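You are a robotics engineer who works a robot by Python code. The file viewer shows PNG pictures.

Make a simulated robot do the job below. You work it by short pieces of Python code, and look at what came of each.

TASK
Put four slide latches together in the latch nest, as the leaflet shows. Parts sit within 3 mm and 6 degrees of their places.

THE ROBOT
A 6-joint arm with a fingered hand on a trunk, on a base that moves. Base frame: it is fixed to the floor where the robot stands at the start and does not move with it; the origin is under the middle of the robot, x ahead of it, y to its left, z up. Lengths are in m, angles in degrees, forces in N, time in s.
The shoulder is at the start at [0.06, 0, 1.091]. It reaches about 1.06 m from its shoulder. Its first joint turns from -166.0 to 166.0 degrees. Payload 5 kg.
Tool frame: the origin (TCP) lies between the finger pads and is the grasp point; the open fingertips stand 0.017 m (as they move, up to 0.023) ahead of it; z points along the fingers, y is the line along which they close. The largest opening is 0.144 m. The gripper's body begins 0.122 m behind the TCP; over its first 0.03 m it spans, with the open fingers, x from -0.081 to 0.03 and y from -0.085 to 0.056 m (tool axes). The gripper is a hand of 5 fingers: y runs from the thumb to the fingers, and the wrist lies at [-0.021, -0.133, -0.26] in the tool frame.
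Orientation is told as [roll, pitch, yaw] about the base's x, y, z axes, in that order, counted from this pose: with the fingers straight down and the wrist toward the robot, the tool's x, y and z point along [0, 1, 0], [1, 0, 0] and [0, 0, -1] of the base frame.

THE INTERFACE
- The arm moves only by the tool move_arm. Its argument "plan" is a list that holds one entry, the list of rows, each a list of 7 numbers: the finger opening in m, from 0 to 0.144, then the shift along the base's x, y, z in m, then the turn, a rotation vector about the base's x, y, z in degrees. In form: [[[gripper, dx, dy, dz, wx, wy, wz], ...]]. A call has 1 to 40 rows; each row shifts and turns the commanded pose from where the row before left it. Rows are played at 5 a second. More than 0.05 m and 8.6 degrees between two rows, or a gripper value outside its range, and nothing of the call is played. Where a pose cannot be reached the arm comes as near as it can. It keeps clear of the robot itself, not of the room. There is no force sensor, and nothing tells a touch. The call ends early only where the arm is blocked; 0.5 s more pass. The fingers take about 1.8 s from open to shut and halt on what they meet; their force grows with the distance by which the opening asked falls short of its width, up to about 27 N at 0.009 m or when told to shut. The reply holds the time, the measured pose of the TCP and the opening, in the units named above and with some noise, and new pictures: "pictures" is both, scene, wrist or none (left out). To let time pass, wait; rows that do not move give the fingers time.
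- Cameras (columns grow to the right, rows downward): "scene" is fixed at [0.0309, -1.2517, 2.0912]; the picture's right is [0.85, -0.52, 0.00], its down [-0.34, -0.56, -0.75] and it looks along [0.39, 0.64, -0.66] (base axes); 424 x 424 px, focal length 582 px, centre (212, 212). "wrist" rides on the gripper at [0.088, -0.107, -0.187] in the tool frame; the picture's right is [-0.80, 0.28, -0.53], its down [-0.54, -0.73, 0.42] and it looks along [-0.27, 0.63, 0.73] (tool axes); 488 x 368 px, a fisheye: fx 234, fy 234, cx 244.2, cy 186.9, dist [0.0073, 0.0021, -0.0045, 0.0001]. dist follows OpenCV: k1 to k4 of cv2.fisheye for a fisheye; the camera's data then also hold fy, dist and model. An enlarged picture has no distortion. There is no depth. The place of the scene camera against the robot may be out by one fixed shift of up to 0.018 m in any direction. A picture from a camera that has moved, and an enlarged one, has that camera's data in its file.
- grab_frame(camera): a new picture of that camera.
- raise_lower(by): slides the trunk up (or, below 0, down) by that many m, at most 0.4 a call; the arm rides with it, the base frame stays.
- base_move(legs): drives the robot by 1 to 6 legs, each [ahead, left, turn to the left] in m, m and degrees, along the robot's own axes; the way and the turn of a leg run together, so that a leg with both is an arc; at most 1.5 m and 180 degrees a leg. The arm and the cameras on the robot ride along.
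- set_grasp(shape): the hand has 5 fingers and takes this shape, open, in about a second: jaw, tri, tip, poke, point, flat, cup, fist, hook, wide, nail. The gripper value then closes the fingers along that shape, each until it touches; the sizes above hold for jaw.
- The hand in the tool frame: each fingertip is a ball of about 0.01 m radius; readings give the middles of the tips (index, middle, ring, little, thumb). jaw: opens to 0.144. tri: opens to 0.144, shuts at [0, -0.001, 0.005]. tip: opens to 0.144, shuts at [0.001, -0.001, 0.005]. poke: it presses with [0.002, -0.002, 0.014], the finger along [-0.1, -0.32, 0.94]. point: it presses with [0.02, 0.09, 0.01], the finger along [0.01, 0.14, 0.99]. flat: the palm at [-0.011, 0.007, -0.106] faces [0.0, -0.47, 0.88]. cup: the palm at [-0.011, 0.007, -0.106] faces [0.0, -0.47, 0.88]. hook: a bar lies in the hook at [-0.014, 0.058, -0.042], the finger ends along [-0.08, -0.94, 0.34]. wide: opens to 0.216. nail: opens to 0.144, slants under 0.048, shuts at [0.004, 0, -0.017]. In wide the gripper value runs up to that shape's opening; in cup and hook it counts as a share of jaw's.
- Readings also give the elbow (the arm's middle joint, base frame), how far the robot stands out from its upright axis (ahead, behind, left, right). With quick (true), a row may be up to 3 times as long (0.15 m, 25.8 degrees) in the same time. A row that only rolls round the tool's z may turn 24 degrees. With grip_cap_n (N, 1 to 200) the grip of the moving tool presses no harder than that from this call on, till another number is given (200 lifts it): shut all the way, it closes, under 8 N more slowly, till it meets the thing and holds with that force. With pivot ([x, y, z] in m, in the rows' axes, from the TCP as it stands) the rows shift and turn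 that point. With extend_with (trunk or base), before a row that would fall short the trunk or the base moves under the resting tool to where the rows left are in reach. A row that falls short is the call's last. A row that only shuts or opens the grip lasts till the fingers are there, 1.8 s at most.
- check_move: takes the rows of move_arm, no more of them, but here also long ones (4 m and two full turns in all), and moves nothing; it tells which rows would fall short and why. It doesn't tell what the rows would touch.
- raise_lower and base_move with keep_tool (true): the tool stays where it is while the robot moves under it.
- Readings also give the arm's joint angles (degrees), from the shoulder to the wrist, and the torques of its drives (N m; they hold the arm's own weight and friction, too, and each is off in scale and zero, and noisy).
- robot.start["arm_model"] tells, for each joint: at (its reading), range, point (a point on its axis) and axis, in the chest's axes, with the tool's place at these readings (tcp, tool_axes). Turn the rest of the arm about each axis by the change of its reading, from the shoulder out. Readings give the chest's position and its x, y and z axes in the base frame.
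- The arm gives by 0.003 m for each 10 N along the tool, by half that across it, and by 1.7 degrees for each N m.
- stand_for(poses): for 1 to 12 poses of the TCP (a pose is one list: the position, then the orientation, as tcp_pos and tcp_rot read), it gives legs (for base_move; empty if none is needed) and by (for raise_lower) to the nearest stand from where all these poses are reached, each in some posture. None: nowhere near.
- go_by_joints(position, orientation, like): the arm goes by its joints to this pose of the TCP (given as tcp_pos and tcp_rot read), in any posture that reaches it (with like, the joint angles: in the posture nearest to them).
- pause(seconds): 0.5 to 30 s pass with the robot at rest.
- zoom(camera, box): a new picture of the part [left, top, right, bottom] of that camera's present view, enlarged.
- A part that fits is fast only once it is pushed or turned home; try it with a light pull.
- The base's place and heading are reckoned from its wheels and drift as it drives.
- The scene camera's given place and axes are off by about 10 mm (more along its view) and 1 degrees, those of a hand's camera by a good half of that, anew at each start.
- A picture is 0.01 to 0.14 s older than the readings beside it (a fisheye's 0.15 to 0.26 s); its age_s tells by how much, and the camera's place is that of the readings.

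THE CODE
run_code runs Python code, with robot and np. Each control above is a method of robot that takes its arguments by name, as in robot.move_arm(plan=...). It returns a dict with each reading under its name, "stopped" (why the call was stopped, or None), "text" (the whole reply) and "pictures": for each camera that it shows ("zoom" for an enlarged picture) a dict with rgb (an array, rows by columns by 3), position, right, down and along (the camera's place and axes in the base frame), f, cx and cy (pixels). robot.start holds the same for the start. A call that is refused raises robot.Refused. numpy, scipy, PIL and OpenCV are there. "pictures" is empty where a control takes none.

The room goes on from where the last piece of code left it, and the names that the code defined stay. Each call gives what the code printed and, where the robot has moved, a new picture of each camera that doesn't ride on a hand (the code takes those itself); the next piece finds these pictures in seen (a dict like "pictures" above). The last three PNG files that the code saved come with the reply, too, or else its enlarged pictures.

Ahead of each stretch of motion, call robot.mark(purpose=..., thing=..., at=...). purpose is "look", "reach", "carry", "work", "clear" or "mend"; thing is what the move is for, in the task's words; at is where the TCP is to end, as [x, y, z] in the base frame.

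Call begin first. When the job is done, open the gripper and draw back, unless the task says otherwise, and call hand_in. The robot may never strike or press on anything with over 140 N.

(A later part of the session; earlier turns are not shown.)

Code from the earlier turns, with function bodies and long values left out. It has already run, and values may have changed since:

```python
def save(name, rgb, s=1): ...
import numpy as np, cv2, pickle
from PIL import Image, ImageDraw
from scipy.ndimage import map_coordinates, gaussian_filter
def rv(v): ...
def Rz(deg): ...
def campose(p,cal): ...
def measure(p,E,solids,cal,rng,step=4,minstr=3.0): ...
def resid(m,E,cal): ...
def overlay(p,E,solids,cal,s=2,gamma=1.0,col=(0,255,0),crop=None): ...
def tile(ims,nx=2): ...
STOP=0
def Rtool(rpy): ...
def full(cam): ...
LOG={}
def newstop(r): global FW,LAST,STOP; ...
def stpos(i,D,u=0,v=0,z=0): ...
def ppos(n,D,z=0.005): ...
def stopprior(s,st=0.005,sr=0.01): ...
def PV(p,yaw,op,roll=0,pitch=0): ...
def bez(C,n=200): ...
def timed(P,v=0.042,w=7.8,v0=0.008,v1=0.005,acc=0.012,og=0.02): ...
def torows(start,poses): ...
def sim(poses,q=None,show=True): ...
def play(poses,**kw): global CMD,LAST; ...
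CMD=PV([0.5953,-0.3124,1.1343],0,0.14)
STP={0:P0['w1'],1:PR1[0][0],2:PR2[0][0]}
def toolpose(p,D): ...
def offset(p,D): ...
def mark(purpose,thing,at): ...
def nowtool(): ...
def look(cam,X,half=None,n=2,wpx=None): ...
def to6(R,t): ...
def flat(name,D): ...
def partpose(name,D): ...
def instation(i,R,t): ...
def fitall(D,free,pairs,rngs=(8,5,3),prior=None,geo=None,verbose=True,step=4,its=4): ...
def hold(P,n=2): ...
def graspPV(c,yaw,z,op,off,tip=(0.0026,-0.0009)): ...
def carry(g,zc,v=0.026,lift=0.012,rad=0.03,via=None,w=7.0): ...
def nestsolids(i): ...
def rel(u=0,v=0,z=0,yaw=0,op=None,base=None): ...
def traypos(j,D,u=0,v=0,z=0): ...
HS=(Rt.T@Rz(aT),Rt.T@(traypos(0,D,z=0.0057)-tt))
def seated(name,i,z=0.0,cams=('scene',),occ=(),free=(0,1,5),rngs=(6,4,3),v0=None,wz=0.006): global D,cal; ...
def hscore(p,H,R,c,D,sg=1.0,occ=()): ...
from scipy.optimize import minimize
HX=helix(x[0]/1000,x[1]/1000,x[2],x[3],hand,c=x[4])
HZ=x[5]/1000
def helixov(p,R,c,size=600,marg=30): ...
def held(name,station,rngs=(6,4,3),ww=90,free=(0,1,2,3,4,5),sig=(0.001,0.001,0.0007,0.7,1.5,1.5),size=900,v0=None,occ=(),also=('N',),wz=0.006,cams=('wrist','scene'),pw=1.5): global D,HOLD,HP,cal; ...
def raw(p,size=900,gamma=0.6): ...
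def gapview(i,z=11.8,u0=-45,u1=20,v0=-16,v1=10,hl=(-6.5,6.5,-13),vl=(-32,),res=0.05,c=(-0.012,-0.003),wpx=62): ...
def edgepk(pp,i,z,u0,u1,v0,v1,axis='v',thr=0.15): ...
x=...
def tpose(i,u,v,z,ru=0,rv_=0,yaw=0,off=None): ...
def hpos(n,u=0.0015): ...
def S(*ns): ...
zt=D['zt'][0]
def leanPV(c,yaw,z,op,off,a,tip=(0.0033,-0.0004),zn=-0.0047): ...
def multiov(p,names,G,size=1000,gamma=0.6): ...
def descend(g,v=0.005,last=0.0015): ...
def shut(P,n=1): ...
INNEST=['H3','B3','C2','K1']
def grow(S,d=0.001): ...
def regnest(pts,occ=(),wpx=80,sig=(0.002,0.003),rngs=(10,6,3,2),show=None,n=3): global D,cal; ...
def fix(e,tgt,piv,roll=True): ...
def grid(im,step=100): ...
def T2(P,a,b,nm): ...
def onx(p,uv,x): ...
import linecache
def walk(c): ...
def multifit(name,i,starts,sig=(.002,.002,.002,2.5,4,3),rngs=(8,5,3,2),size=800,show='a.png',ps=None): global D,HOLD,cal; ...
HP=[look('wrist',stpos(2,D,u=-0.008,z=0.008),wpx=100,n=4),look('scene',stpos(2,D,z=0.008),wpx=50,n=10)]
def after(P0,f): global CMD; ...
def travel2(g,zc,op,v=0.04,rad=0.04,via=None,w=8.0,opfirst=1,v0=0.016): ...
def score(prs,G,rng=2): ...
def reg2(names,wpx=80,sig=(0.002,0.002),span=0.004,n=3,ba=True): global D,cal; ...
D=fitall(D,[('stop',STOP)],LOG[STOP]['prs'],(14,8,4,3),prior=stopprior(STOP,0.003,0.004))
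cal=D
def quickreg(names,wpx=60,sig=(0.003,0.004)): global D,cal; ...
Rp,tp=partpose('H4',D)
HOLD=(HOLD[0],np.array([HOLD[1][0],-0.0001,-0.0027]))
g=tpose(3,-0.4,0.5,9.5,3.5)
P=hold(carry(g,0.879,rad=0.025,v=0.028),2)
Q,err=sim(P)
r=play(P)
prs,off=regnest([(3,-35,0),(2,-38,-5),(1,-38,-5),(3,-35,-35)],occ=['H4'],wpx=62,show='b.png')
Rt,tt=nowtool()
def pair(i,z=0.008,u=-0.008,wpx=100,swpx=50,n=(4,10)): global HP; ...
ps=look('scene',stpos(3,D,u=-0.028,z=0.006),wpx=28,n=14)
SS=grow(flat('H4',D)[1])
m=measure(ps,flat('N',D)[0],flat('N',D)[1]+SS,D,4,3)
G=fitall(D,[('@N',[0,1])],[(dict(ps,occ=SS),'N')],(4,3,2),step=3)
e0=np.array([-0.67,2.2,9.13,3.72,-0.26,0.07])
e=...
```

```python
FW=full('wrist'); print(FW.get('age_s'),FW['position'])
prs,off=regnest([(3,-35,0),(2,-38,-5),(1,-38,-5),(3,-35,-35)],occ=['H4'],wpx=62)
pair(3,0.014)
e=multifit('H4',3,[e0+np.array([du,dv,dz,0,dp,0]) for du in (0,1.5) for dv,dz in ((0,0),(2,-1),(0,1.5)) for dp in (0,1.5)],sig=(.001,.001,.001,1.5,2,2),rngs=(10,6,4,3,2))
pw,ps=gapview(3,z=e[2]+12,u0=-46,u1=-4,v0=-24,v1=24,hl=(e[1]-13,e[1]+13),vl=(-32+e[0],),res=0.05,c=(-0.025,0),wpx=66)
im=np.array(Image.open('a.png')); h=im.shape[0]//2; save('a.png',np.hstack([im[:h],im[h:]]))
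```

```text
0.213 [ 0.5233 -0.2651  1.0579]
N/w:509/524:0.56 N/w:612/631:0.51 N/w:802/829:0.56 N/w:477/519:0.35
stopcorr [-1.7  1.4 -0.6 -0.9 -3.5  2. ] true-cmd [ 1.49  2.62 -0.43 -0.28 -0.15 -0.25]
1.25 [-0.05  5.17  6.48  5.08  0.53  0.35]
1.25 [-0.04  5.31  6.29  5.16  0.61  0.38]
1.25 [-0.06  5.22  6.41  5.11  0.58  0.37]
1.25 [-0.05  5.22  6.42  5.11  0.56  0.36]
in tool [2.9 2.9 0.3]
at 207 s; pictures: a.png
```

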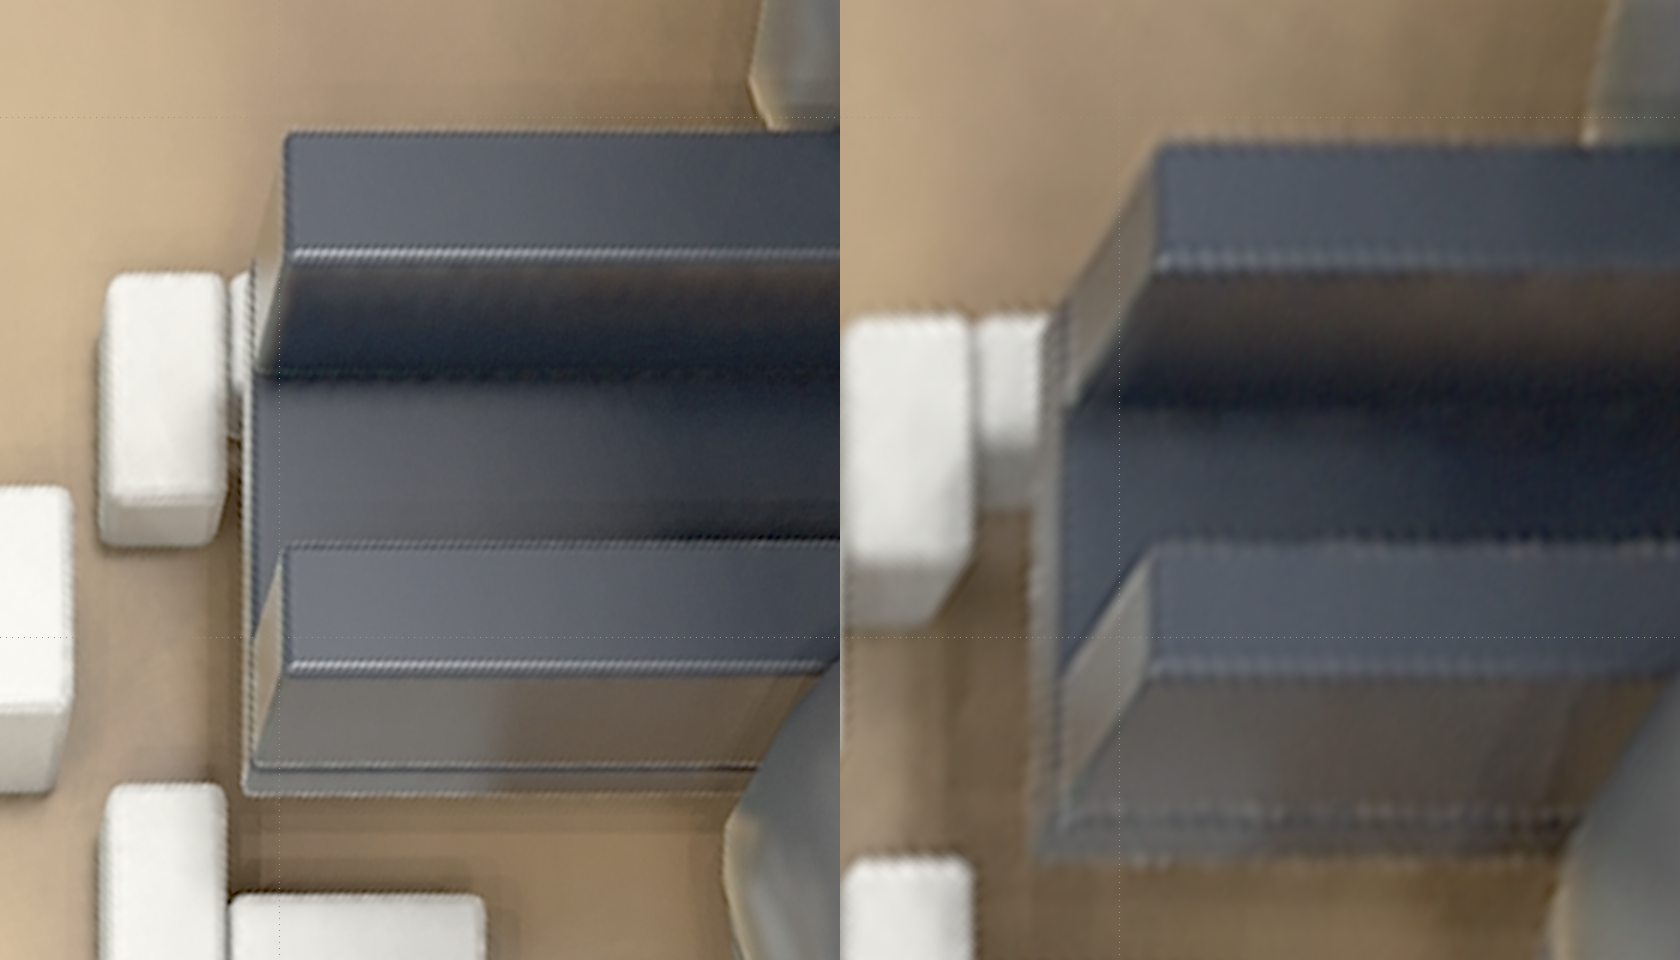

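```python
r=robot.pause(seconds=0.5); newstop(r)
prs,off=regnest([(3,-35,0),(2,-38,-5),(1,-38,-5),(3,-35,-35)],occ=['H4'],wpx=62)
pair(3,0.014)
e=multifit('H4',3,[e0+np.array([du,dv,dz,0,dp,0]) for du in (0,1.5) for dv,dz in ((0,0),(2,-1),(0,1.5)) for dp in (0,1.5)],sig=(.002,.002,.002,1.5,2,2),rngs=(10,6,4,3,2))
```

```text
stop 89 tcp [0.5755, -0.1419, 0.8672] [6.7, -2.7, 95.8] open 0.0206 cam in tool [  86.825  -108.072  -187.3583]
N/w:524/541:0.53 N/w:577/645:0.52 N/w:635/832:0.45 N/w:473/511:0.45
stopcorr [ -4.   -0.1  -2.6   3.5 -15.7   1.4] true-cmd [ 1.64  1.97 -1.07 -1.01 -0.31 -0.25]
1.54 [-1.06  0.17 11.42  2.16 -0.33  0.19]
1.54 [-1.06  0.17 11.42  2.16 -0.33  0.19]
1.54 [-1.06  0.15 11.44  2.15 -0.34  0.18]
1.54 [-1.06  0.15 11.44  2.15 -0.35  0.18]
in tool [ 4.6 -1.2 -5.4]
at 208 s; pictures: scene, a.png
```

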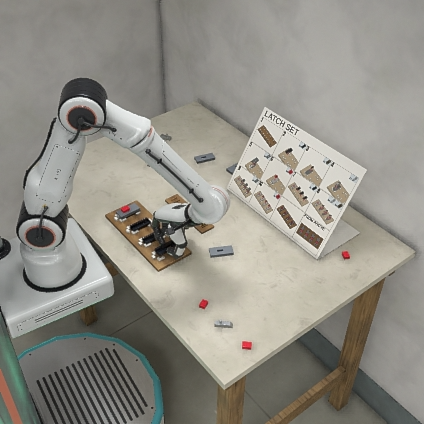

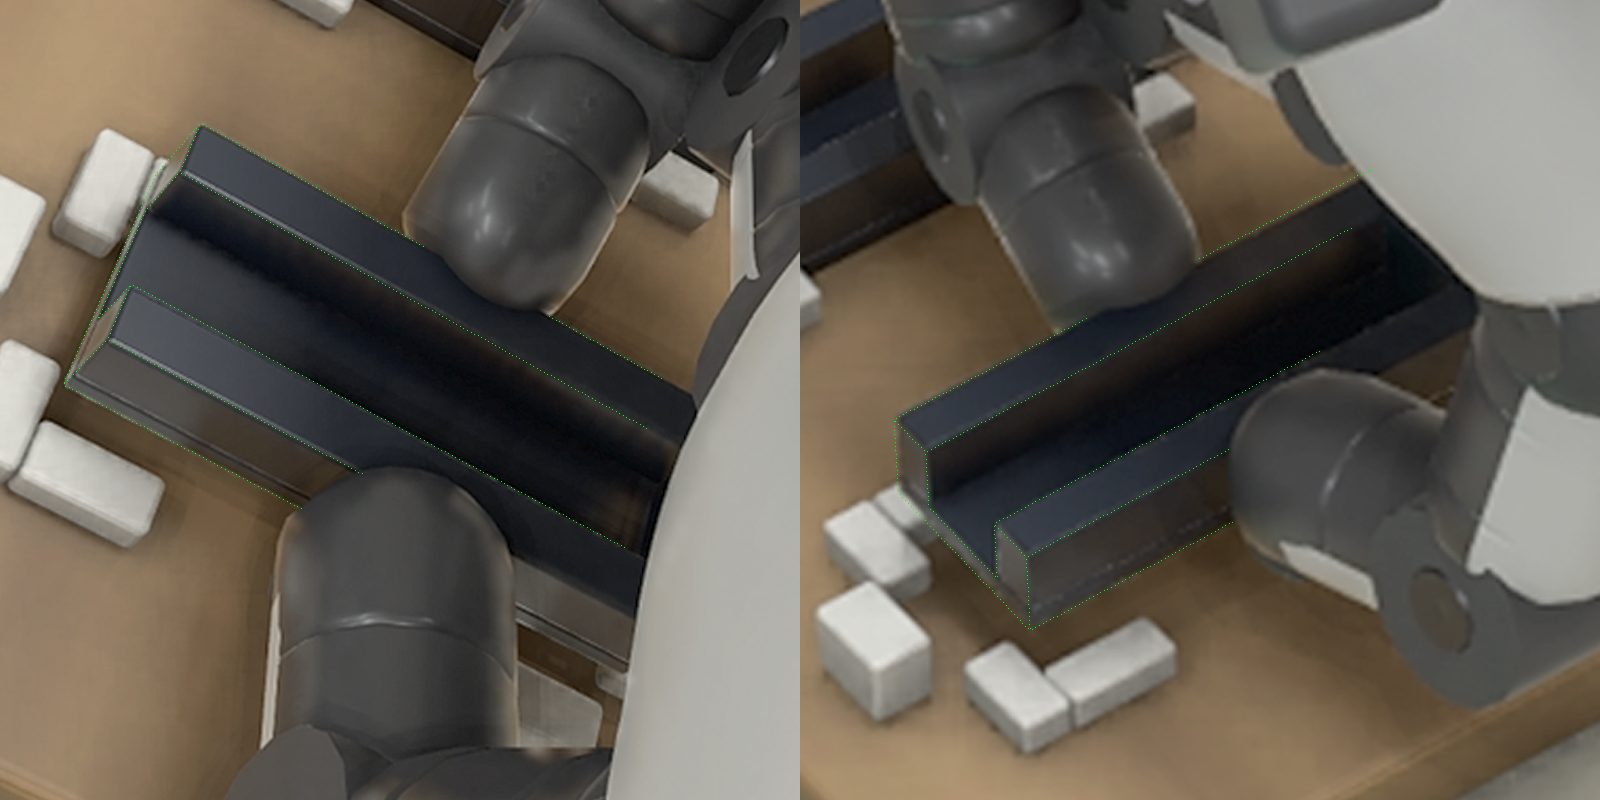

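```python
def refit(prs,sig=(0.003,0.0006),rngs=(12,8,4,3,2),extra=()):
    global D,cal
    best=None
    for d in ([0,0,0],[-.002,0,0],[0,.002,0],[0,-.002,0],[.002,0,0]):
        G=dict(D); G['stop',STOP]=np.r_[d,0,0,0.]
        G=fitall(G,[(('stop',STOP),[0,1,2])],prs,rngs[:2],prior=stopprior(STOP,*sig),verbose=False)
        G=fitall(G,[('stop',STOP)],prs,rngs[2:],prior=stopprior(STOP,*sig),verbose=False); s=score(prs,G)
        if best is None or s>best[0]: best=(s,G)
    D=best[1]; cal=D; o=offset(STP[STOP],D); print('score',round(best[0],2),'stopcorr',np.round(D['stop',STOP]*1000,1),'true-cmd',np.round(o[:6]*[1000,1000,1000,1,1,1],2)); return o
ph=look('wrist',stpos(2,D,u=-0.008,z=0.006),wpx=70,n=3); ph['occ']=nestsolids(2)+grow(flat('H4',D)[1])
off=refit(prs+[(ph,'H1')],sig=(0.003,0.0002))
e=multifit('H4',3,[e0+np.array([du,dv,dz,0,dp,0]) for du in (0,) for dv,dz in ((0,0),(2,-1),(-1,1.5)) for dp in (0,1.5)],sig=(.002,.002,.002,1.5,2,2),rngs=(10,6,4,3,2))
pw,ps=gapview(3,z=4.8,u0=-46,u1=-4,v0=-24,v1=24,hl=(-13.5,13.5),vl=(-32.5,-18.6),res=0.05,c=(-0.025,0),wpx=66)
im=np.array(Image.open('a.png')); h=im.shape[0]//2; save('a.png',np.hstack([im[:h],im[h:]]))
for p in (pw,ps):
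    o=Rz(D['@N'][2]).T@(campose(p,D)[1]-stpos(3,D,u=-0.032,v=-0.012,z=0.009)); print(np.round(o[:2]/o[2],3),edgepk(p,3,4.8,-28,-21,-15,-4,thr=0.15),edgepk(p,3,4.8,-34,-26,-2,3,'u',thr=0.15))
```

```text
score 0.62 stopcorr [-1.2  0.5 -1.1 -1.2 -0.6  1.2] true-cmd [ 1.53  1.63 -0.98 -0.12 -0.13 -0.31]
1.65 [-1.03  0.13 11.22  2.12  0.35  0.09]
1.65 [-1.03  0.15 11.19  2.14  0.36  0.1 ]
1.65 [-1.03  0.14 11.2   2.14  0.34  0.09]
1.65 [-1.03  0.13 11.22  2.13  0.33  0.09]
in tool [ 4.4 -0.9 -5. ]
[-0.168 -0.55 ] [(-7.85, 0.47), (-8.25, 0.36), (-9.45, 0.43), (-13.45, 1.21)] [(-33.7, 0.17), (-32.6, 0.15), (-31.8, 0.59), (-31.35, 0.53), (-30.9, 0.34), (-30.15, 0.19), (-29.7, 0.62), (-29.2, 0.31)]
[-0.51  -0.842] [(-7.85, 0.1), (-13.45, 0.53)] [(-33.75, 0.09), (-32.55, 0.05), (-29.6, 0.22), (-28.9, 0.07), (-28.4, 0.12), (-27.85, 0.12)]
at 208 s; pictures: a.png
```

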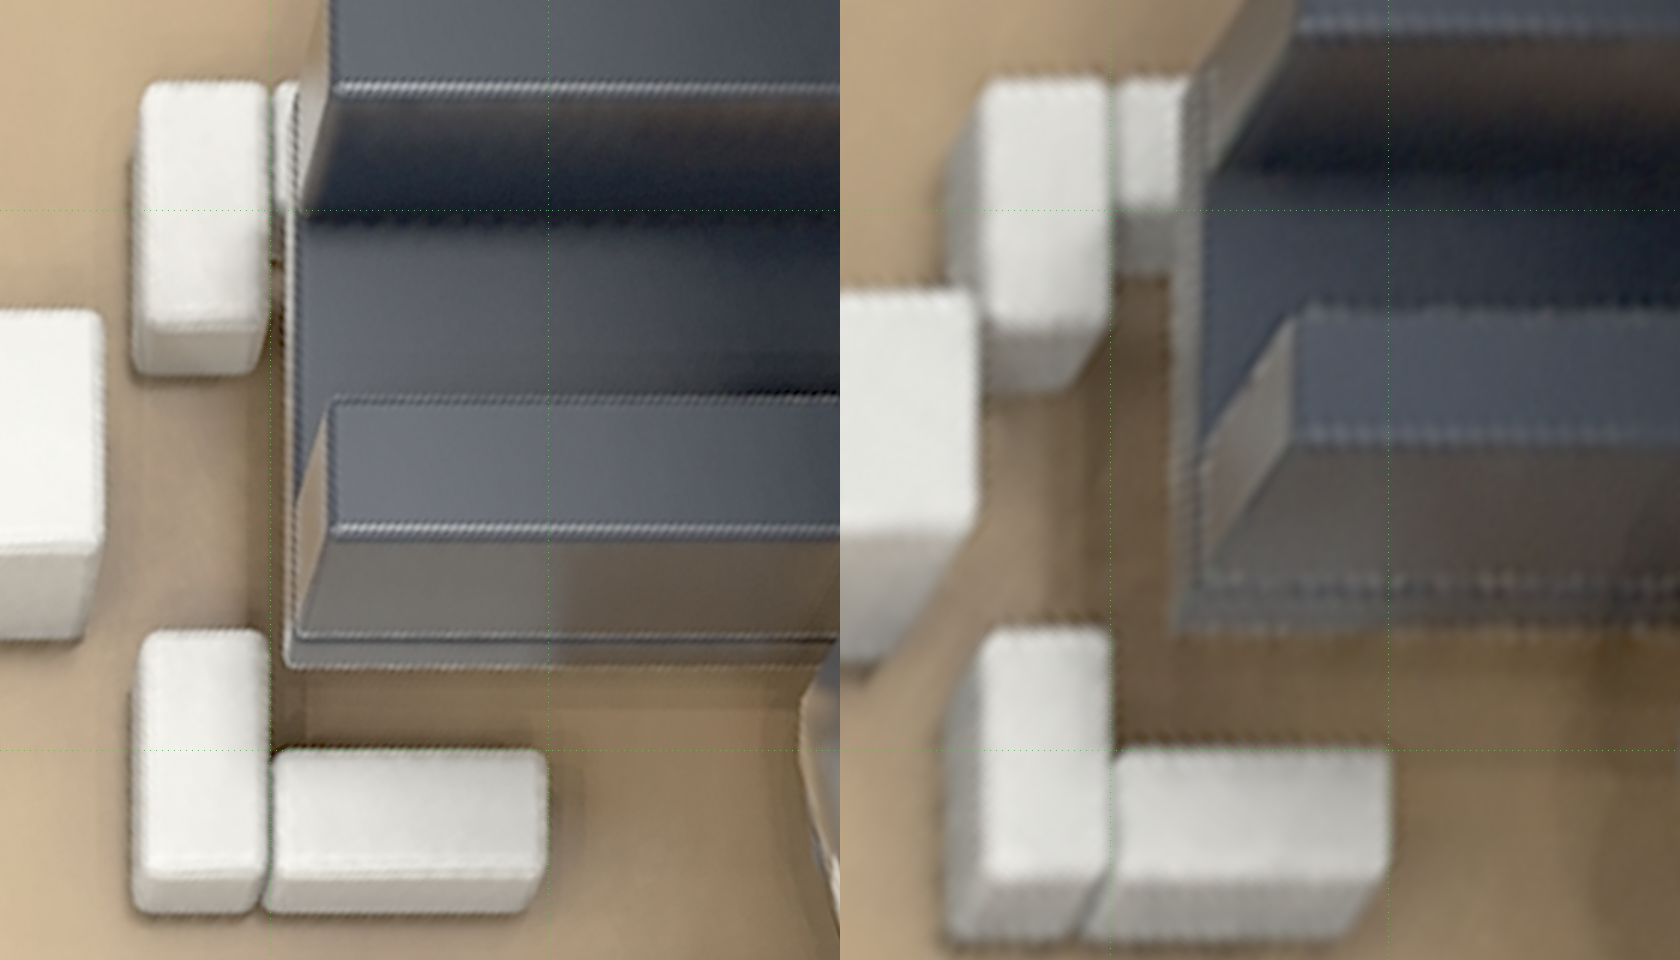

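```python
e=np.array([-1.0,0.2,11.15,2.15,0.3,0.1]); piv=partpose('H4',D)[1]-off[:3]
T=[(-0.3,0.35,9,2.6,0,0),(-0.3,0.35,6.4,3,0,0),(-0.3,0.3,4.6,3,0,0),(-0.3,0.0,3.2,2.5,0,0),(-0.3,0.0,1.5,1.5,0,0),(-0.3,0,0.1,0.5,0,0)]
P=hold(np.array([fix(e,t,piv) for t in T]),3); Q,err=sim(P); assert err<1
r=play(P); newstop(r)
def regn(i,occ=(),extra=()):
    """wrist camera against the nest near station i"""
    global off,prs
    pts=[(j,-36,0 if j>=i else -5) for j in range(max(0,i-1),min(4,i+2))]+([(i+1,28,-8)] if i<3 else [(1,-38,-5),(3,-35,-35)])
    SS=grow([s for o in list(INNEST)+list(occ) for s in flat(o,D)[1]]); prs=[]
    D['stop',STOP]=np.zeros(6)
    for j,u,v in pts:
        p=look('wrist',stpos(j,D,u/1000,v/1000,0.003),wpx=62,n=3); p['occ']=SS; prs.append((p,'N'))
    STP[STOP]=prs[0][0]; LOG[STOP]['prs']=prs; LOG[STOP]['cmd']=CMD.copy()
    off=refit(prs,sig=(0.003,0.0003)); return off
regn(3,['H4']); pair(3)
e=multifit('H4',3,[(0,0,z,ro,pi,0) for z,ro,pi in ((0.3,1,0),(2.5,2,4),(2.5,2,-4),(4.8,0,0))])
```

```text
rows 9 ikerr 0.0 max step [1. 1. 0. 0. 1. 1.] end q [  26.   18.  125.    8.   79. -163.] min [  26.   18.  124.    8.   79. -165.] max [  27.   19.  125.    8.   83. -163.]
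t 209.7 tcp-cmd mm [ 1.5  0.6 -1.1] rot [-0.1  0.  -0.2] open 0.0208 tips [0.0047, 0.0192, -0.0158] [0.0037, -0.0227, -0.0179]
stop 90 tcp [0.5768, -0.1435, 0.8551] [6.2, -1.0, 95.7] open 0.0208 cam in tool [  86.6281 -106.9985 -188.2426]
score 0.58 stopcorr [-1.   0.8 -0.3 -0.8 -1.5  2.2] true-cmd [ 1.69  1.42 -0.65 -0.16  0.04 -0.19]
1.45 [-0.08 -0.35  0.78 -0.2  -0.47 -0.39]
1.45 [-0.06 -0.35  0.77 -0.2  -0.51 -0.42]
1.45 [-0.02 -0.37  0.81 -0.2  -0.64 -0.5 ]
0.44 [-0.58 -1.54  5.44 -2.2  -1.68 -1.09]
in tool [ 4.4 -1.  -5.3]
at 210 s; pictures: scene, a.png
```

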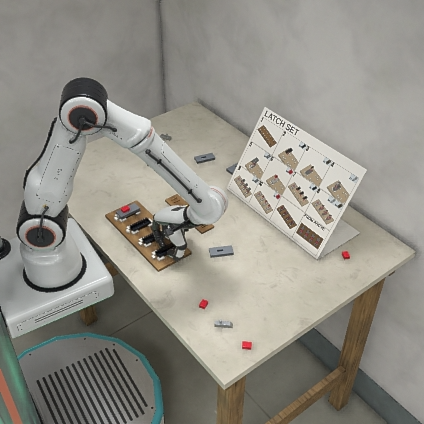

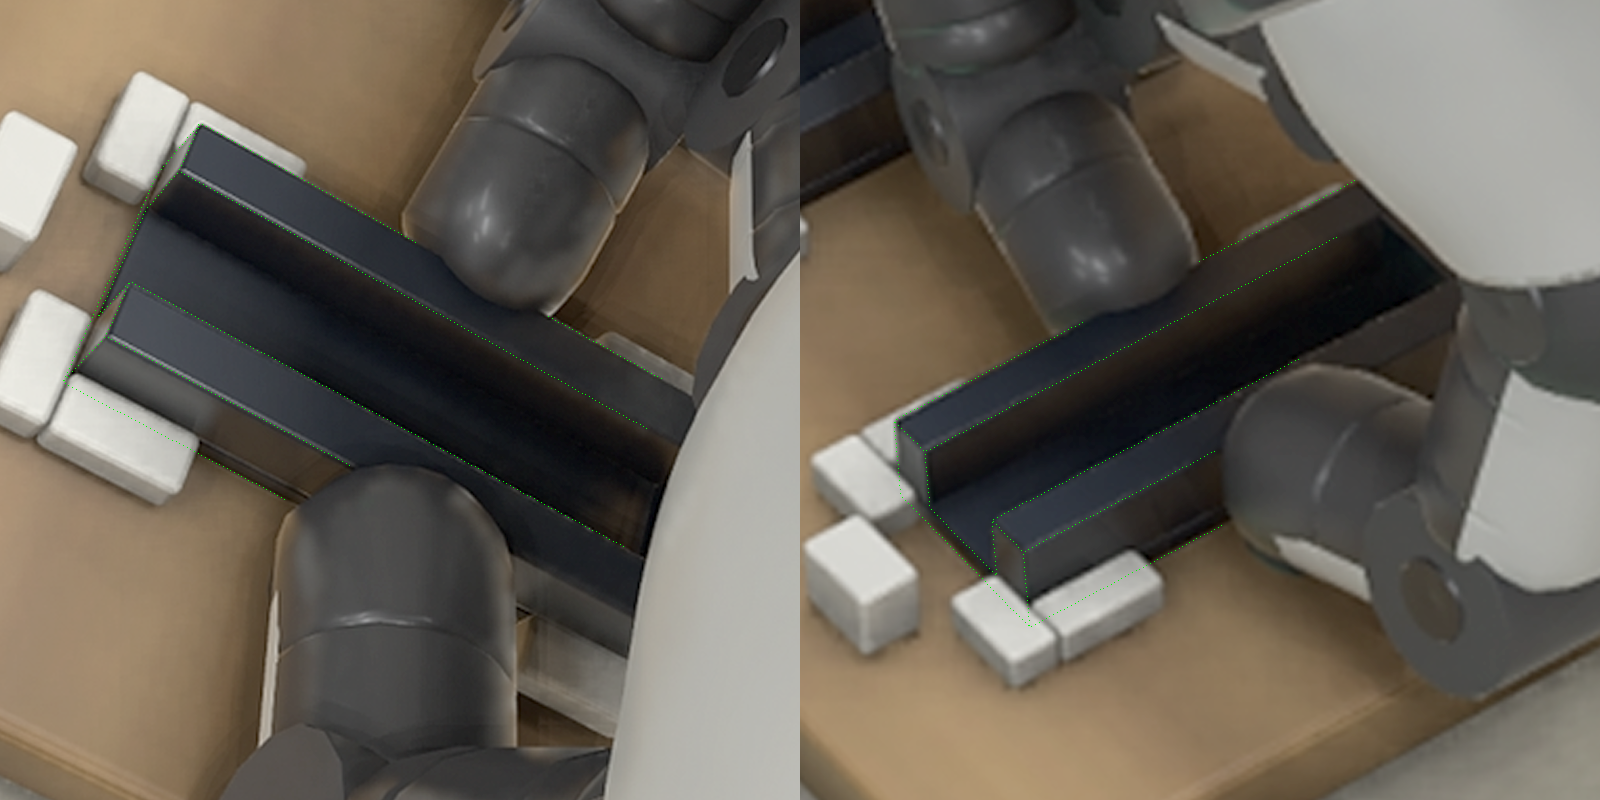

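```python
b=CMD.copy(); INNEST.append('H4'); D['#H4']=np.r_[stpos(3,D),0,0,D['@N'][2]]
P0=np.array([rel(0,-0.6,0.6,op=0.028,base=b),rel(0,-1.0,2.5,op=0.028,base=b),rel(0,-1.0,9,op=0.028,base=b)])
aT=D['@T'][2]; ztr=zt+D['T'][2]; offS=np.array([0.0032,0.0007,-0.001,0,0,-0.35,0])
g=graspPV(traypos(3,D),aT-180,ztr+0.018,0.032,offS,tip=(0.0033,-0.0004)); print(np.round(g,4),ztr)
def turnpath(g,mid,zr=0.905,w=8.4):
    a=CMD.copy(); a[2]=zr; b=g.copy(); b[2]=max(zr,g[2]+0.02)
    m=mid.copy(); C=bez([a,2*m-(a+b)/2,b],120); C[:,5]=np.linspace(a[5],b[5],120); C[:,3:5]=np.linspace(a[3:5],b[3:5],120)
    pts=np.r_[np.linspace(CMD,a,20)[:-1],C,np.linspace(b,g,20)[1:]]
    pts=np.array([gaussian_filter(np.r_[[pts[0,j]]*0,pts[:,j]],3,mode='nearest') for j in range(7)]).T; pts[0]=CMD; pts[-1]=g
    return timed(pts,v=0.04,w=w,v0=0.016,v1=0.003,acc=0.009)
for mx,mz in ((0.68,0.95),(0.70,1.0),(0.74,0.93),(0.74,1.0),(0.78,0.95),(0.72,1.04)):
    P=after(P0,lambda:turnpath(g,PV([mx,-0.13,mz],0,0.028))); print(mx,mz,end=' '); Q,err=sim(P)
```

```text
[   0.7253   -0.0947    0.8755    0.        0.     -173.597     0.032 ] 0.8565007445666319
0.68 0.95 rows 42 ikerr 2.9 max step [ 5.  4.  4. 35.  8. 45.] end q [ -3.  37.  89. -38. 110. 142.] min [ -14.  -17.   89.  -66.   15. -163.] max [ 31.  37. 147.  46. 114. 142.]
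0.7 1.0 rows 42 ikerr 0.0 max step [ 5.  4.  4. 23.  8. 31.] end q [ -3.  37.  89. -38. 110. 142.] min [ -14.  -19.   89.  -64.   24. -163.] max [ 31.  37. 141.  37. 115. 142.]
0.74 0.93 rows 42 ikerr 0.0 max step [ 4.  3.  4. 53.  8. 62.] end q [ -3.  37.  89. -38. 110. 142.] min [ -13.   -5.   89.  -67.   10. -163.] max [ 29.  37. 140.  54. 114. 142.]
0.74 1.0 rows 42 ikerr 0.0 max step [ 4.  3.  4. 23.  8. 31.] end q [ -3.  37.  89. -38. 110. 142.] min [ -13.  -12.   88.  -64.   23. -163.] max [ 29.  37. 136.  37. 116. 142.]
0.78 0.95 rows 42 ikerr 0.0 max step [ 4.  3.  4. 37.  8. 45.] end q [ -3.  37.  89. -38. 110. 142.] min [ -12.   -2.   87.  -65.   13. -163.] max [ 28.  37. 133.  47. 115. 142.]
0.72 1.04 rows 42 ikerr 0.0 max step [ 4.  4.  4. 18.  8. 26.] end q [ -3.  37.  89. -38. 110. 142.] min [ -13.  -19.   89.  -64.   30. -163.] max [ 30.  37. 136.  32. 117. 142.]
at 210 s; pictures: none, as the robot has not moved
```

```python
def turnpath(g,mid,A,zr=0.905,w=8.4,y0=-5,wd=75,v=0.04,v0=0.016,acc=0.009,v1=0.003):
    a=CMD.copy(); a[2]=max(zr,CMD[2]); b=g.copy(); b[2]=max(zr,g[2]+0.02); N=160
    m=mid.copy(); C=bez([a,2*m-(a+b)/2,b],N); C[:,5]=np.linspace(a[5],b[5],N); C[:,3:5]=np.linspace(a[3:5],b[3:5],N)
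    s=np.linspace(0,1,N); bump=np.exp(-((C[:,5]-y0)/wd)**2); bump=bump-(bump[0]*(1-s)**3+bump[-1]*s**3); C[:,4]+=A*bump
    pts=np.r_[np.linspace(CMD,a,20)[:-1],C,np.linspace(b,g,20)[1:]]
    pts=np.array([gaussian_filter(pts[:,j],3,mode='nearest') for j in range(7)]).T; pts[0]=CMD; pts[-1]=g
    P=timed(pts,v=v,w=w,v0=v0,v1=v1,acc=acc); P[:,6]=CMD[6]; return P
for mx,mz,A in ((0.68,0.94,-25),(0.68,0.94,25),(0.68,0.94,35),(0.70,0.94,18),(0.68,0.93,30)):
    P=after(P0,lambda:turnpath(g,PV([mx,-0.13,mz],0,0.028),A)); print(mx,mz,A,end=' '); Q,err=sim(P); print(max(np.linalg.norm(r_[4:]) for r_ in torows(CMD,P)))
```

```text
0.68 0.94 -25 rows 42 ikerr 206.7 max step [ 27.   6.   6.  63.  47. 114.] end q [-10.  23. 124. 164. -57.  34.] min [ -21.  -13.  117.    5.  -86. -163.] max [ 42.  23. 147. 164.  86.  34.]
8.446102045385846
0.68 0.94 25 rows 42 ikerr 0.0 max step [ 3.  4.  4.  7.  7. 15.] end q [ -3.  37.  89. -38. 110. 142.] min [ -12.   -3.   89.  -56.   43. -163.] max [ 27.  37. 132.  19. 114. 142.]
8.364436449036354
0.68 0.94 35 rows 43 ikerr 0.0 max step [ 3.  4.  4.  7.  7. 15.] end q [ -3.  37.  89. -38. 110. 142.] min [ -11.   -1.   89.  -54.   49. -163.] max [ 27.  37. 130.  15. 114. 142.]
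8.279817570437991
0.7 0.94 18 rows 42 ikerr 0.0 max step [ 3.  3.  4.  9.  7. 17.] end q [ -3.  37.  89. -38. 110. 142.] min [ -12.   -3.   89.  -57.   36. -163.] max [ 27.  37. 132.  23. 114. 142.]
8.299562107267612
0.68 0.93 30 rows 43 ikerr 0.0 max step [ 3.  3.  4.  7.  6. 15.] end q [ -3.  37.  89. -38. 110. 142.] min [ -11.   -1.   89.  -55.   44. -163.] max [ 27.  37. 131.  17. 114. 142.]
8.212094250993236
at 210 s; pictures: none, as the robot has not moved
```

```python
P0=np.r_[P0,[rel(0,-1.0,22,op=0.028,base=b)]]
P1=after(P0,lambda:turnpath(g,PV([0.68,-0.13,0.94],0,0.028),25,v0=0.02))[4:]
P1[6:,6]=0.032; print(len(P1))
mark('clear','housing',P0[-1]); r=play(P0)
P1=hold(P1,40-len(P1)) if len(P1)<40 else P1
mark('reach','spring',graspPV(traypos(3,D),aT-180,ztr-0.0055,0.032,offS))
r=play(P1,grip_cap_n=6); newstop(r)
seated('H4',3); ps2=look('scene',stpos(2,D,v=0.035,z=0.012),wpx=90,n=12); ps2['caps']=[]
pw=look('wrist',traypos(3,D,z=0.005),wpx=110,n=3)
save('a.png',np.hstack([raw(pw,900),multiov(ps2,['H3','C2','K1','H2','H1','H4'],D,900)[:900,:900]]))
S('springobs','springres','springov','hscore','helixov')
```

```text
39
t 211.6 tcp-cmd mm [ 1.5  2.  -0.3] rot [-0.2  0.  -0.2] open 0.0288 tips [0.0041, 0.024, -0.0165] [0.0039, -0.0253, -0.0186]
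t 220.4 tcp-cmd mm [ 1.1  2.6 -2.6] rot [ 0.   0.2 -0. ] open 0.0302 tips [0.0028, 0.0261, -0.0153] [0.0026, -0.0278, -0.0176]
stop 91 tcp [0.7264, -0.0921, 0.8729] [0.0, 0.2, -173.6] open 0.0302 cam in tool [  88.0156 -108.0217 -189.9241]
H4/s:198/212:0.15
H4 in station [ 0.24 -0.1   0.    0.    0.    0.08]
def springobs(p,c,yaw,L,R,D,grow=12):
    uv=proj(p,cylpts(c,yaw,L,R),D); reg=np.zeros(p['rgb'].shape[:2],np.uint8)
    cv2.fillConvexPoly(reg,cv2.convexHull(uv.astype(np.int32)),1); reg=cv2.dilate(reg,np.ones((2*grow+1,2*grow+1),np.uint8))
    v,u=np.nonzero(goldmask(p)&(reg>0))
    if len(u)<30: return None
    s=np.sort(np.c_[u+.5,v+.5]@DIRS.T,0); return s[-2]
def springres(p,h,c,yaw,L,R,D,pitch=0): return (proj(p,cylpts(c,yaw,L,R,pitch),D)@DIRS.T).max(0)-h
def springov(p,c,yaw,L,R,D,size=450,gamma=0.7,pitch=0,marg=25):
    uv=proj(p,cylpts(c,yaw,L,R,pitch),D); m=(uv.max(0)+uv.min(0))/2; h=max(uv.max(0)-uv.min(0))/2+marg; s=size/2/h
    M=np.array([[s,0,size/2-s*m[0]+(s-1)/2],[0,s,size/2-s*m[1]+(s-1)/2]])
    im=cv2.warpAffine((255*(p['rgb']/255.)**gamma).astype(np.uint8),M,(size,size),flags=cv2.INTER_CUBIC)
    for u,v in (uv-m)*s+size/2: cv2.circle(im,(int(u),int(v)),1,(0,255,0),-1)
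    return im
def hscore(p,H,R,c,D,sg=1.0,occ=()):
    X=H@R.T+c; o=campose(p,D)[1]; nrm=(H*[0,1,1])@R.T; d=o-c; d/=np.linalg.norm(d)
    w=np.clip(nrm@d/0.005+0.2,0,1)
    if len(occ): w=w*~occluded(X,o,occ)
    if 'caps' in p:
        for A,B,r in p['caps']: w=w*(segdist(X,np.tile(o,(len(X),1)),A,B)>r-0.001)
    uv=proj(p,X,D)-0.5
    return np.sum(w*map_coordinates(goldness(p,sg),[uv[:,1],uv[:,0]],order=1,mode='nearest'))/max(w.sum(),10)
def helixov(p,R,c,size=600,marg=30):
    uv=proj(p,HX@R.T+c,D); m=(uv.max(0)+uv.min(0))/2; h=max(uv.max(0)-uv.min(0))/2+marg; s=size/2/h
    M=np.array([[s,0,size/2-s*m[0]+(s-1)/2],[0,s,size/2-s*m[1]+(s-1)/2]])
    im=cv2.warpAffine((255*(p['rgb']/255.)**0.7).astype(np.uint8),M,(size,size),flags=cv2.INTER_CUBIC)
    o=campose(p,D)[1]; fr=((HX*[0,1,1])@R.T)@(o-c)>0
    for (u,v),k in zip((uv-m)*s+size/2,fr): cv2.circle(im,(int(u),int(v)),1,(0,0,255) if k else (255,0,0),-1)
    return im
at 220 s; pictures: scene, a.png
```

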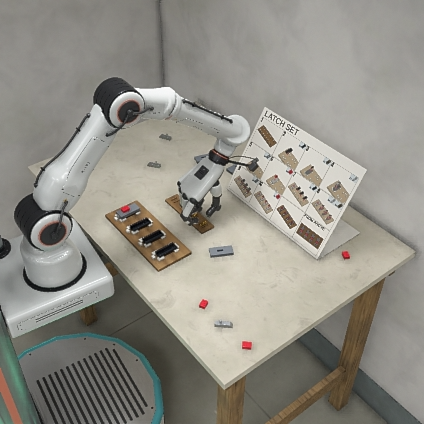

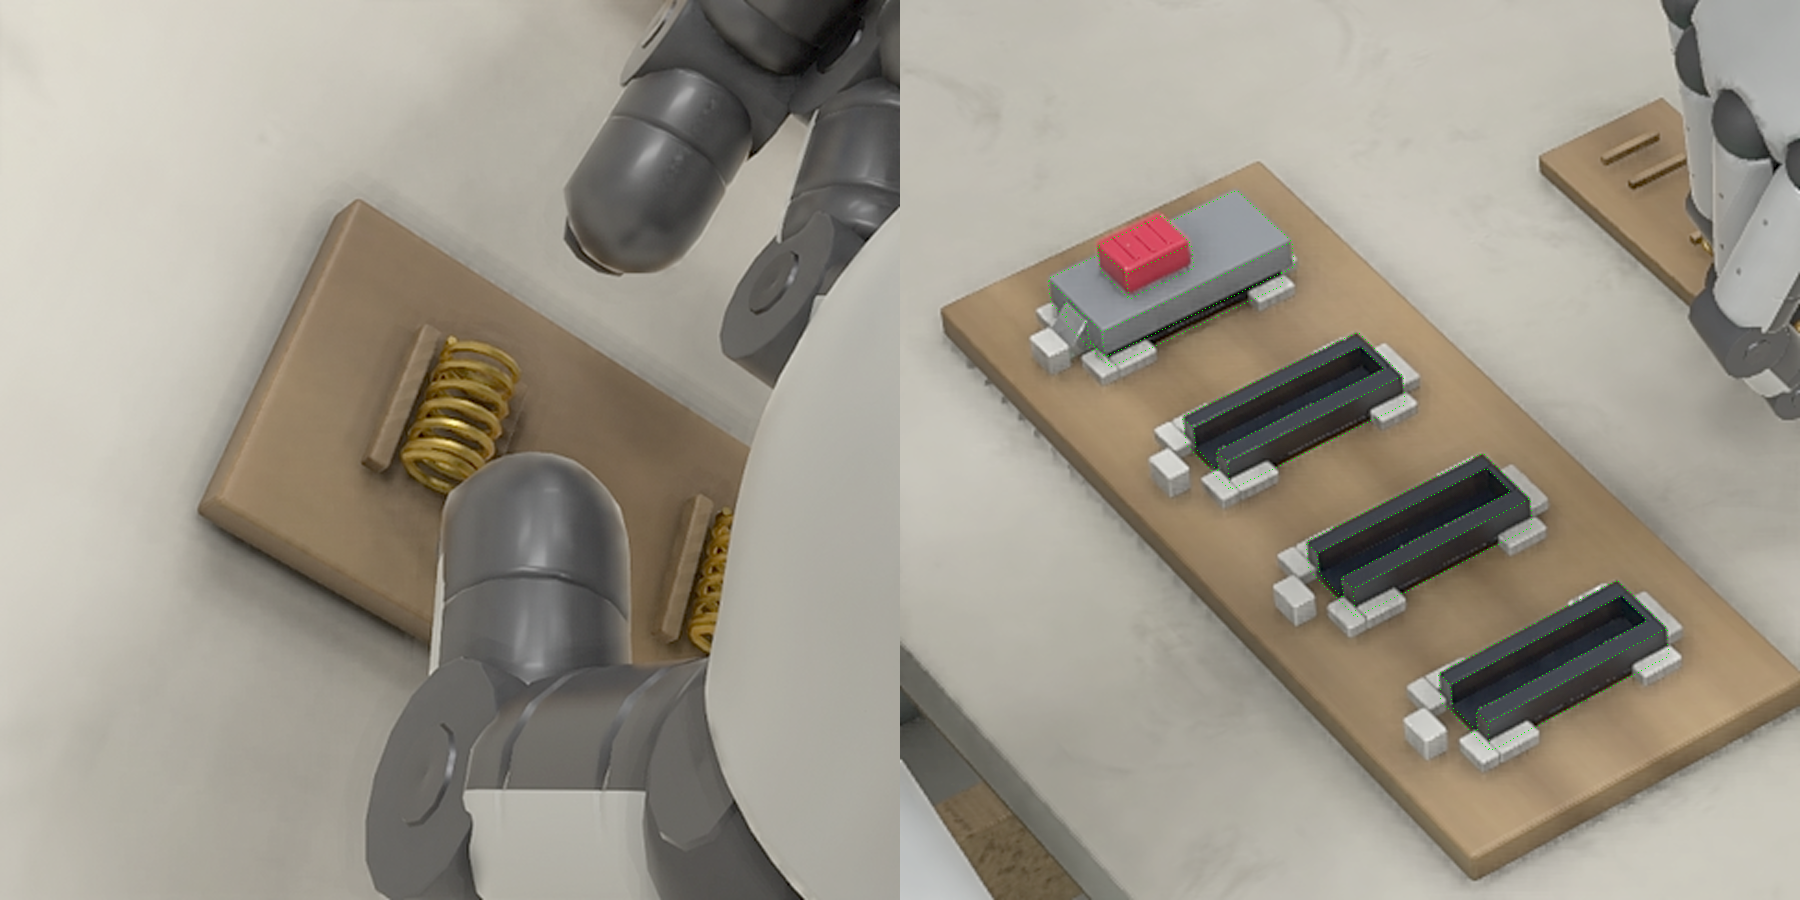

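```python
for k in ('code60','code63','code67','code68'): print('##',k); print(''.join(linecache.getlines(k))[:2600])
print(HS, x if 'x' in globals() else None, HX.shape, HX.min(0), HX.max(0))
for k in range(20,27): 
    Rt_,tt_=toolpose(STP[k],D); print(k,np.round(instation(0,np.eye(3),tt_)[:3],1),np.round(instation(0,np.eye(3),LOG[k]['cmd'][:3])[:3],1),LOG[k]['r']['opening'],LOG[k]['r']['fingertips'][0],LOG[k]['r']['fingertips'][4])
```

```text
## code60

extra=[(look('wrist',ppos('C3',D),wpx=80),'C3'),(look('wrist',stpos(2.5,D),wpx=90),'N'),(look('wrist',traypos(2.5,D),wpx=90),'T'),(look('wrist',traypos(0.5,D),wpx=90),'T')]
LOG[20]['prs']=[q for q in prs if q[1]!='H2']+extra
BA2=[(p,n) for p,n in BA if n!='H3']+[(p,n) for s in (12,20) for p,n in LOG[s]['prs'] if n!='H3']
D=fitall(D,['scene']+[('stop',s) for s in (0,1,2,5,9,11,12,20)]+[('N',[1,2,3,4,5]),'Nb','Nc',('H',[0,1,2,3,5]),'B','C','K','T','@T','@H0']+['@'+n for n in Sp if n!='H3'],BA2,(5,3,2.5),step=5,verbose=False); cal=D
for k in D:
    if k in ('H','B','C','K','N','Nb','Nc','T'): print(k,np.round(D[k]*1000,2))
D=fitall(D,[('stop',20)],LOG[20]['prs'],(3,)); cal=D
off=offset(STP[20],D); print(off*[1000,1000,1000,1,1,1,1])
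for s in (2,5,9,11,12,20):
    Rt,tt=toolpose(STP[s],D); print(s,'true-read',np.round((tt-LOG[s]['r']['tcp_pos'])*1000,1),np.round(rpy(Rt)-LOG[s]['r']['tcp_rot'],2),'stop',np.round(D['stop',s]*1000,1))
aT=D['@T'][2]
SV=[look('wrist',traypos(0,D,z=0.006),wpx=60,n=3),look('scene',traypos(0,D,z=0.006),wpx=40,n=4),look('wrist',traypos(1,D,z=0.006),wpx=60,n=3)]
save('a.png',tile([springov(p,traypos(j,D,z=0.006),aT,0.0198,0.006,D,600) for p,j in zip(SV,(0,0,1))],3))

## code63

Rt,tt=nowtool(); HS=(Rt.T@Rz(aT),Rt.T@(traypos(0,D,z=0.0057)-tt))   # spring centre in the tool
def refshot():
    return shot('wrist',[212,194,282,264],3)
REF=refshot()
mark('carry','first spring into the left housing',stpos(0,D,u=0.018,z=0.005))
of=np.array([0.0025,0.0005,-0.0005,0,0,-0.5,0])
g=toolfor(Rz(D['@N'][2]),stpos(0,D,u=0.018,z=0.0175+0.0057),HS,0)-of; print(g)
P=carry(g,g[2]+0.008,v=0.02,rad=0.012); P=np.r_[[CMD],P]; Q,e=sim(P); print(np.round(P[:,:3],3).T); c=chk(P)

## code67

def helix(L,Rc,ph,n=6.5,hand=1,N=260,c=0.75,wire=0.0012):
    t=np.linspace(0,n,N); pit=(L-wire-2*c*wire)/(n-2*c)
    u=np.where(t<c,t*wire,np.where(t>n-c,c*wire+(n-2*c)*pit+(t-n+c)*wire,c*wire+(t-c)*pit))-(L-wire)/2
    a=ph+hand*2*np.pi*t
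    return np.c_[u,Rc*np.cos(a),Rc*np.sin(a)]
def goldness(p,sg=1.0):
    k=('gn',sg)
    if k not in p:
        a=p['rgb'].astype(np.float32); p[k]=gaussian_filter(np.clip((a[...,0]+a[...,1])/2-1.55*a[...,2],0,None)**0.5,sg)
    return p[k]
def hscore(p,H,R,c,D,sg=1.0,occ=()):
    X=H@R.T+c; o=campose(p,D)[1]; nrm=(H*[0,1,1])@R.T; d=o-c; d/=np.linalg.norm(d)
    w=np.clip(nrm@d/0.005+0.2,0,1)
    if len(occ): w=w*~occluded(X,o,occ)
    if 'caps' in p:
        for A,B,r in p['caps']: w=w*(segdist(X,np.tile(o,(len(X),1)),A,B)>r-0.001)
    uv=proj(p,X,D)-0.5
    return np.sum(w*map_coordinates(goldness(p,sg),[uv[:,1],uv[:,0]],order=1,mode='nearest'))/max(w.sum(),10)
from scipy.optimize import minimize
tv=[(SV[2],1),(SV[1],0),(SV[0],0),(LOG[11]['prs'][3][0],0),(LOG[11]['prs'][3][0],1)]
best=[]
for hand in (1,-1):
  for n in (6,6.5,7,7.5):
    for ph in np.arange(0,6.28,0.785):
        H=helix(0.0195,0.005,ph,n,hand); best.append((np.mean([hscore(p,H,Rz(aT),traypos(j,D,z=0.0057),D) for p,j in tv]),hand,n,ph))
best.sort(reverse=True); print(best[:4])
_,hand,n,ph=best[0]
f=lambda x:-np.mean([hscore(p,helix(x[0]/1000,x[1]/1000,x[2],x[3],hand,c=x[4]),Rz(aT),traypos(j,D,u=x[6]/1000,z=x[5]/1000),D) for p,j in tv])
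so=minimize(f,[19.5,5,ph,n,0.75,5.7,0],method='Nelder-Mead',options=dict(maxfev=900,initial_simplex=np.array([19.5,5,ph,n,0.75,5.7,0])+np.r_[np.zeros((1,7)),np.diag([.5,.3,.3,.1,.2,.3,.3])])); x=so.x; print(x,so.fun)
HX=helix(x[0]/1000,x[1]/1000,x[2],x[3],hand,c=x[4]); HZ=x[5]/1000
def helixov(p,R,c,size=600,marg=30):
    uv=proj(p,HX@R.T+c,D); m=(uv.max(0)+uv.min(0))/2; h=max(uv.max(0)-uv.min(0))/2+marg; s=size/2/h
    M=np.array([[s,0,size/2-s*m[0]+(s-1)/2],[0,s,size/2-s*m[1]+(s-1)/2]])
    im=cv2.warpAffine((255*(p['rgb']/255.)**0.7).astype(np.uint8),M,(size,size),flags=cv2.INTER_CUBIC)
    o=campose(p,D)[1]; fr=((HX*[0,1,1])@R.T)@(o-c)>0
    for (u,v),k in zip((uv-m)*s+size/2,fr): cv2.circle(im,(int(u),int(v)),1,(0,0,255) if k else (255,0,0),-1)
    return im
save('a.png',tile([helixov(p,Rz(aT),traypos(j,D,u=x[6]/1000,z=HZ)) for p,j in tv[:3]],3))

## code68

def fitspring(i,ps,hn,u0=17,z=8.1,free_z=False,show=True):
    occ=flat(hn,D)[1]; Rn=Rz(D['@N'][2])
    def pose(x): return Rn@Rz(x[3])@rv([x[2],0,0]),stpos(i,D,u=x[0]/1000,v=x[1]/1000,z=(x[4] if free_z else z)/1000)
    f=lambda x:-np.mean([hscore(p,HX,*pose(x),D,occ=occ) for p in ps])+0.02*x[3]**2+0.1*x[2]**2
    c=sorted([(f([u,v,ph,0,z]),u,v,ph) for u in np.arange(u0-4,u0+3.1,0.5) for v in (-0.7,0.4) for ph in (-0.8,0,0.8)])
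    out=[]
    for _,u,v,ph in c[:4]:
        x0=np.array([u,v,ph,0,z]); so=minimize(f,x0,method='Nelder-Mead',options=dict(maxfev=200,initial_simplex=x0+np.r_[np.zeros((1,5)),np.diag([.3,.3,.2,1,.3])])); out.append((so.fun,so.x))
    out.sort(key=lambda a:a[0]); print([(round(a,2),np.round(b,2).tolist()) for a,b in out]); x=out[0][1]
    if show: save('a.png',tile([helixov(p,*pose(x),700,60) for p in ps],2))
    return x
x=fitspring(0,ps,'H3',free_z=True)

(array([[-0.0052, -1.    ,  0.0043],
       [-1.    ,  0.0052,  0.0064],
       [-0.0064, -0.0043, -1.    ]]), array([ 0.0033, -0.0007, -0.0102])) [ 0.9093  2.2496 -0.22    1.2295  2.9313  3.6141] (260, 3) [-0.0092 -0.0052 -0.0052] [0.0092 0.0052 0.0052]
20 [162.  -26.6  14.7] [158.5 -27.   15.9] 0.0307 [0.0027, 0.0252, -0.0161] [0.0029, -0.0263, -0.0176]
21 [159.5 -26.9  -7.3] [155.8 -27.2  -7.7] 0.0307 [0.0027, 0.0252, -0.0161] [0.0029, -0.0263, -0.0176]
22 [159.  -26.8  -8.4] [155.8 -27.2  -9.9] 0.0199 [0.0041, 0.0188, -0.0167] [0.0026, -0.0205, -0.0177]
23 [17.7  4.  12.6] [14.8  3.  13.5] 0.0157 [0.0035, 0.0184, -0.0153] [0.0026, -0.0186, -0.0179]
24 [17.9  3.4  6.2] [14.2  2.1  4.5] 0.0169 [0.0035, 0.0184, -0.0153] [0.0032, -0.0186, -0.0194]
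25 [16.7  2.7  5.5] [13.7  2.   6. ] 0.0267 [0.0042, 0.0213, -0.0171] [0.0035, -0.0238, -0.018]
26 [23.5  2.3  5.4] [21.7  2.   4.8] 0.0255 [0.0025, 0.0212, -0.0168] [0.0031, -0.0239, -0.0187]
at 220 s; pictures: none, as the robot has not moved
```

```python
def regt(j,extra=()):
    global off,prs
    D['stop',STOP]=np.zeros(6)
    prs=[(look('wrist',traypos(j,D,v=-0.012),wpx=90,n=3),'T')]
    if j<3: prs.append((look('wrist',traypos(3,D),wpx=90,n=3),'T'))
    prs.append((look('wrist',ppos('C3',D),wpx=80,n=3),'C3'))
    SS=grow([s for o in INNEST for s in flat(o,D)[1]])
    p=look('wrist',stpos(3,D,u=0.01),wpx=80,n=3); p['occ']=SS; prs.append((p,'N'))
    STP[STOP]=prs[0][0]; LOG[STOP]['prs']=prs; LOG[STOP]['cmd']=CMD.copy()
    off=refit(prs,sig=(0.004,0.001),rngs=(20,10,5,3,2)); return off
regt(3)
def traysp(j,ps):
    Rn=Rz(aT); pose=lambda x:(Rn@Rz(x[3])@rv([x[2],0,0]),traypos(j,D,u=x[0]/1000,v=x[1]/1000,z=HZ))
    f=lambda x:-np.mean([hscore(p,HX,*pose(x),D) for p in ps])+0.02*x[3]**2+0.1*x[2]**2
    c=sorted([(f([u,v,ph,0]),u,v,ph) for u in np.arange(-1.5,1.6,0.5) for v in (-0.6,0,0.6) for ph in (-0.4,0,0.4)])
    x0=np.array([*c[0][1:],0]); so=minimize(f,x0,method='Nelder-Mead',options=dict(maxfev=200,initial_simplex=x0+np.r_[np.zeros((1,4)),np.diag([.3,.3,.2,1])]))
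    print('spring in tray',np.round(so.x,2),round(so.fun,2)); return so.x,pose(so.x)
pw=look('wrist',traypos(3,D,z=0.006),wpx=50,n=3); xs,ps_=traysp(3,[pw])
save('a.png',tile([overlay(p,*flat(k,D),D,600/p['rgb'].shape[0],0.8) for p,k in prs]+[helixov(pw,*ps_)],2))
```

```text
score 0.64 stopcorr [ 0.6  1.3  0.  -0.6  0.6  2.3] true-cmd [ 2.26  2.91 -0.02  0.1   0.05  0.05]
spring in tray [ 0.03 -0.12  0.49  0.36] -7.62
at 220 s; pictures: a.png
```

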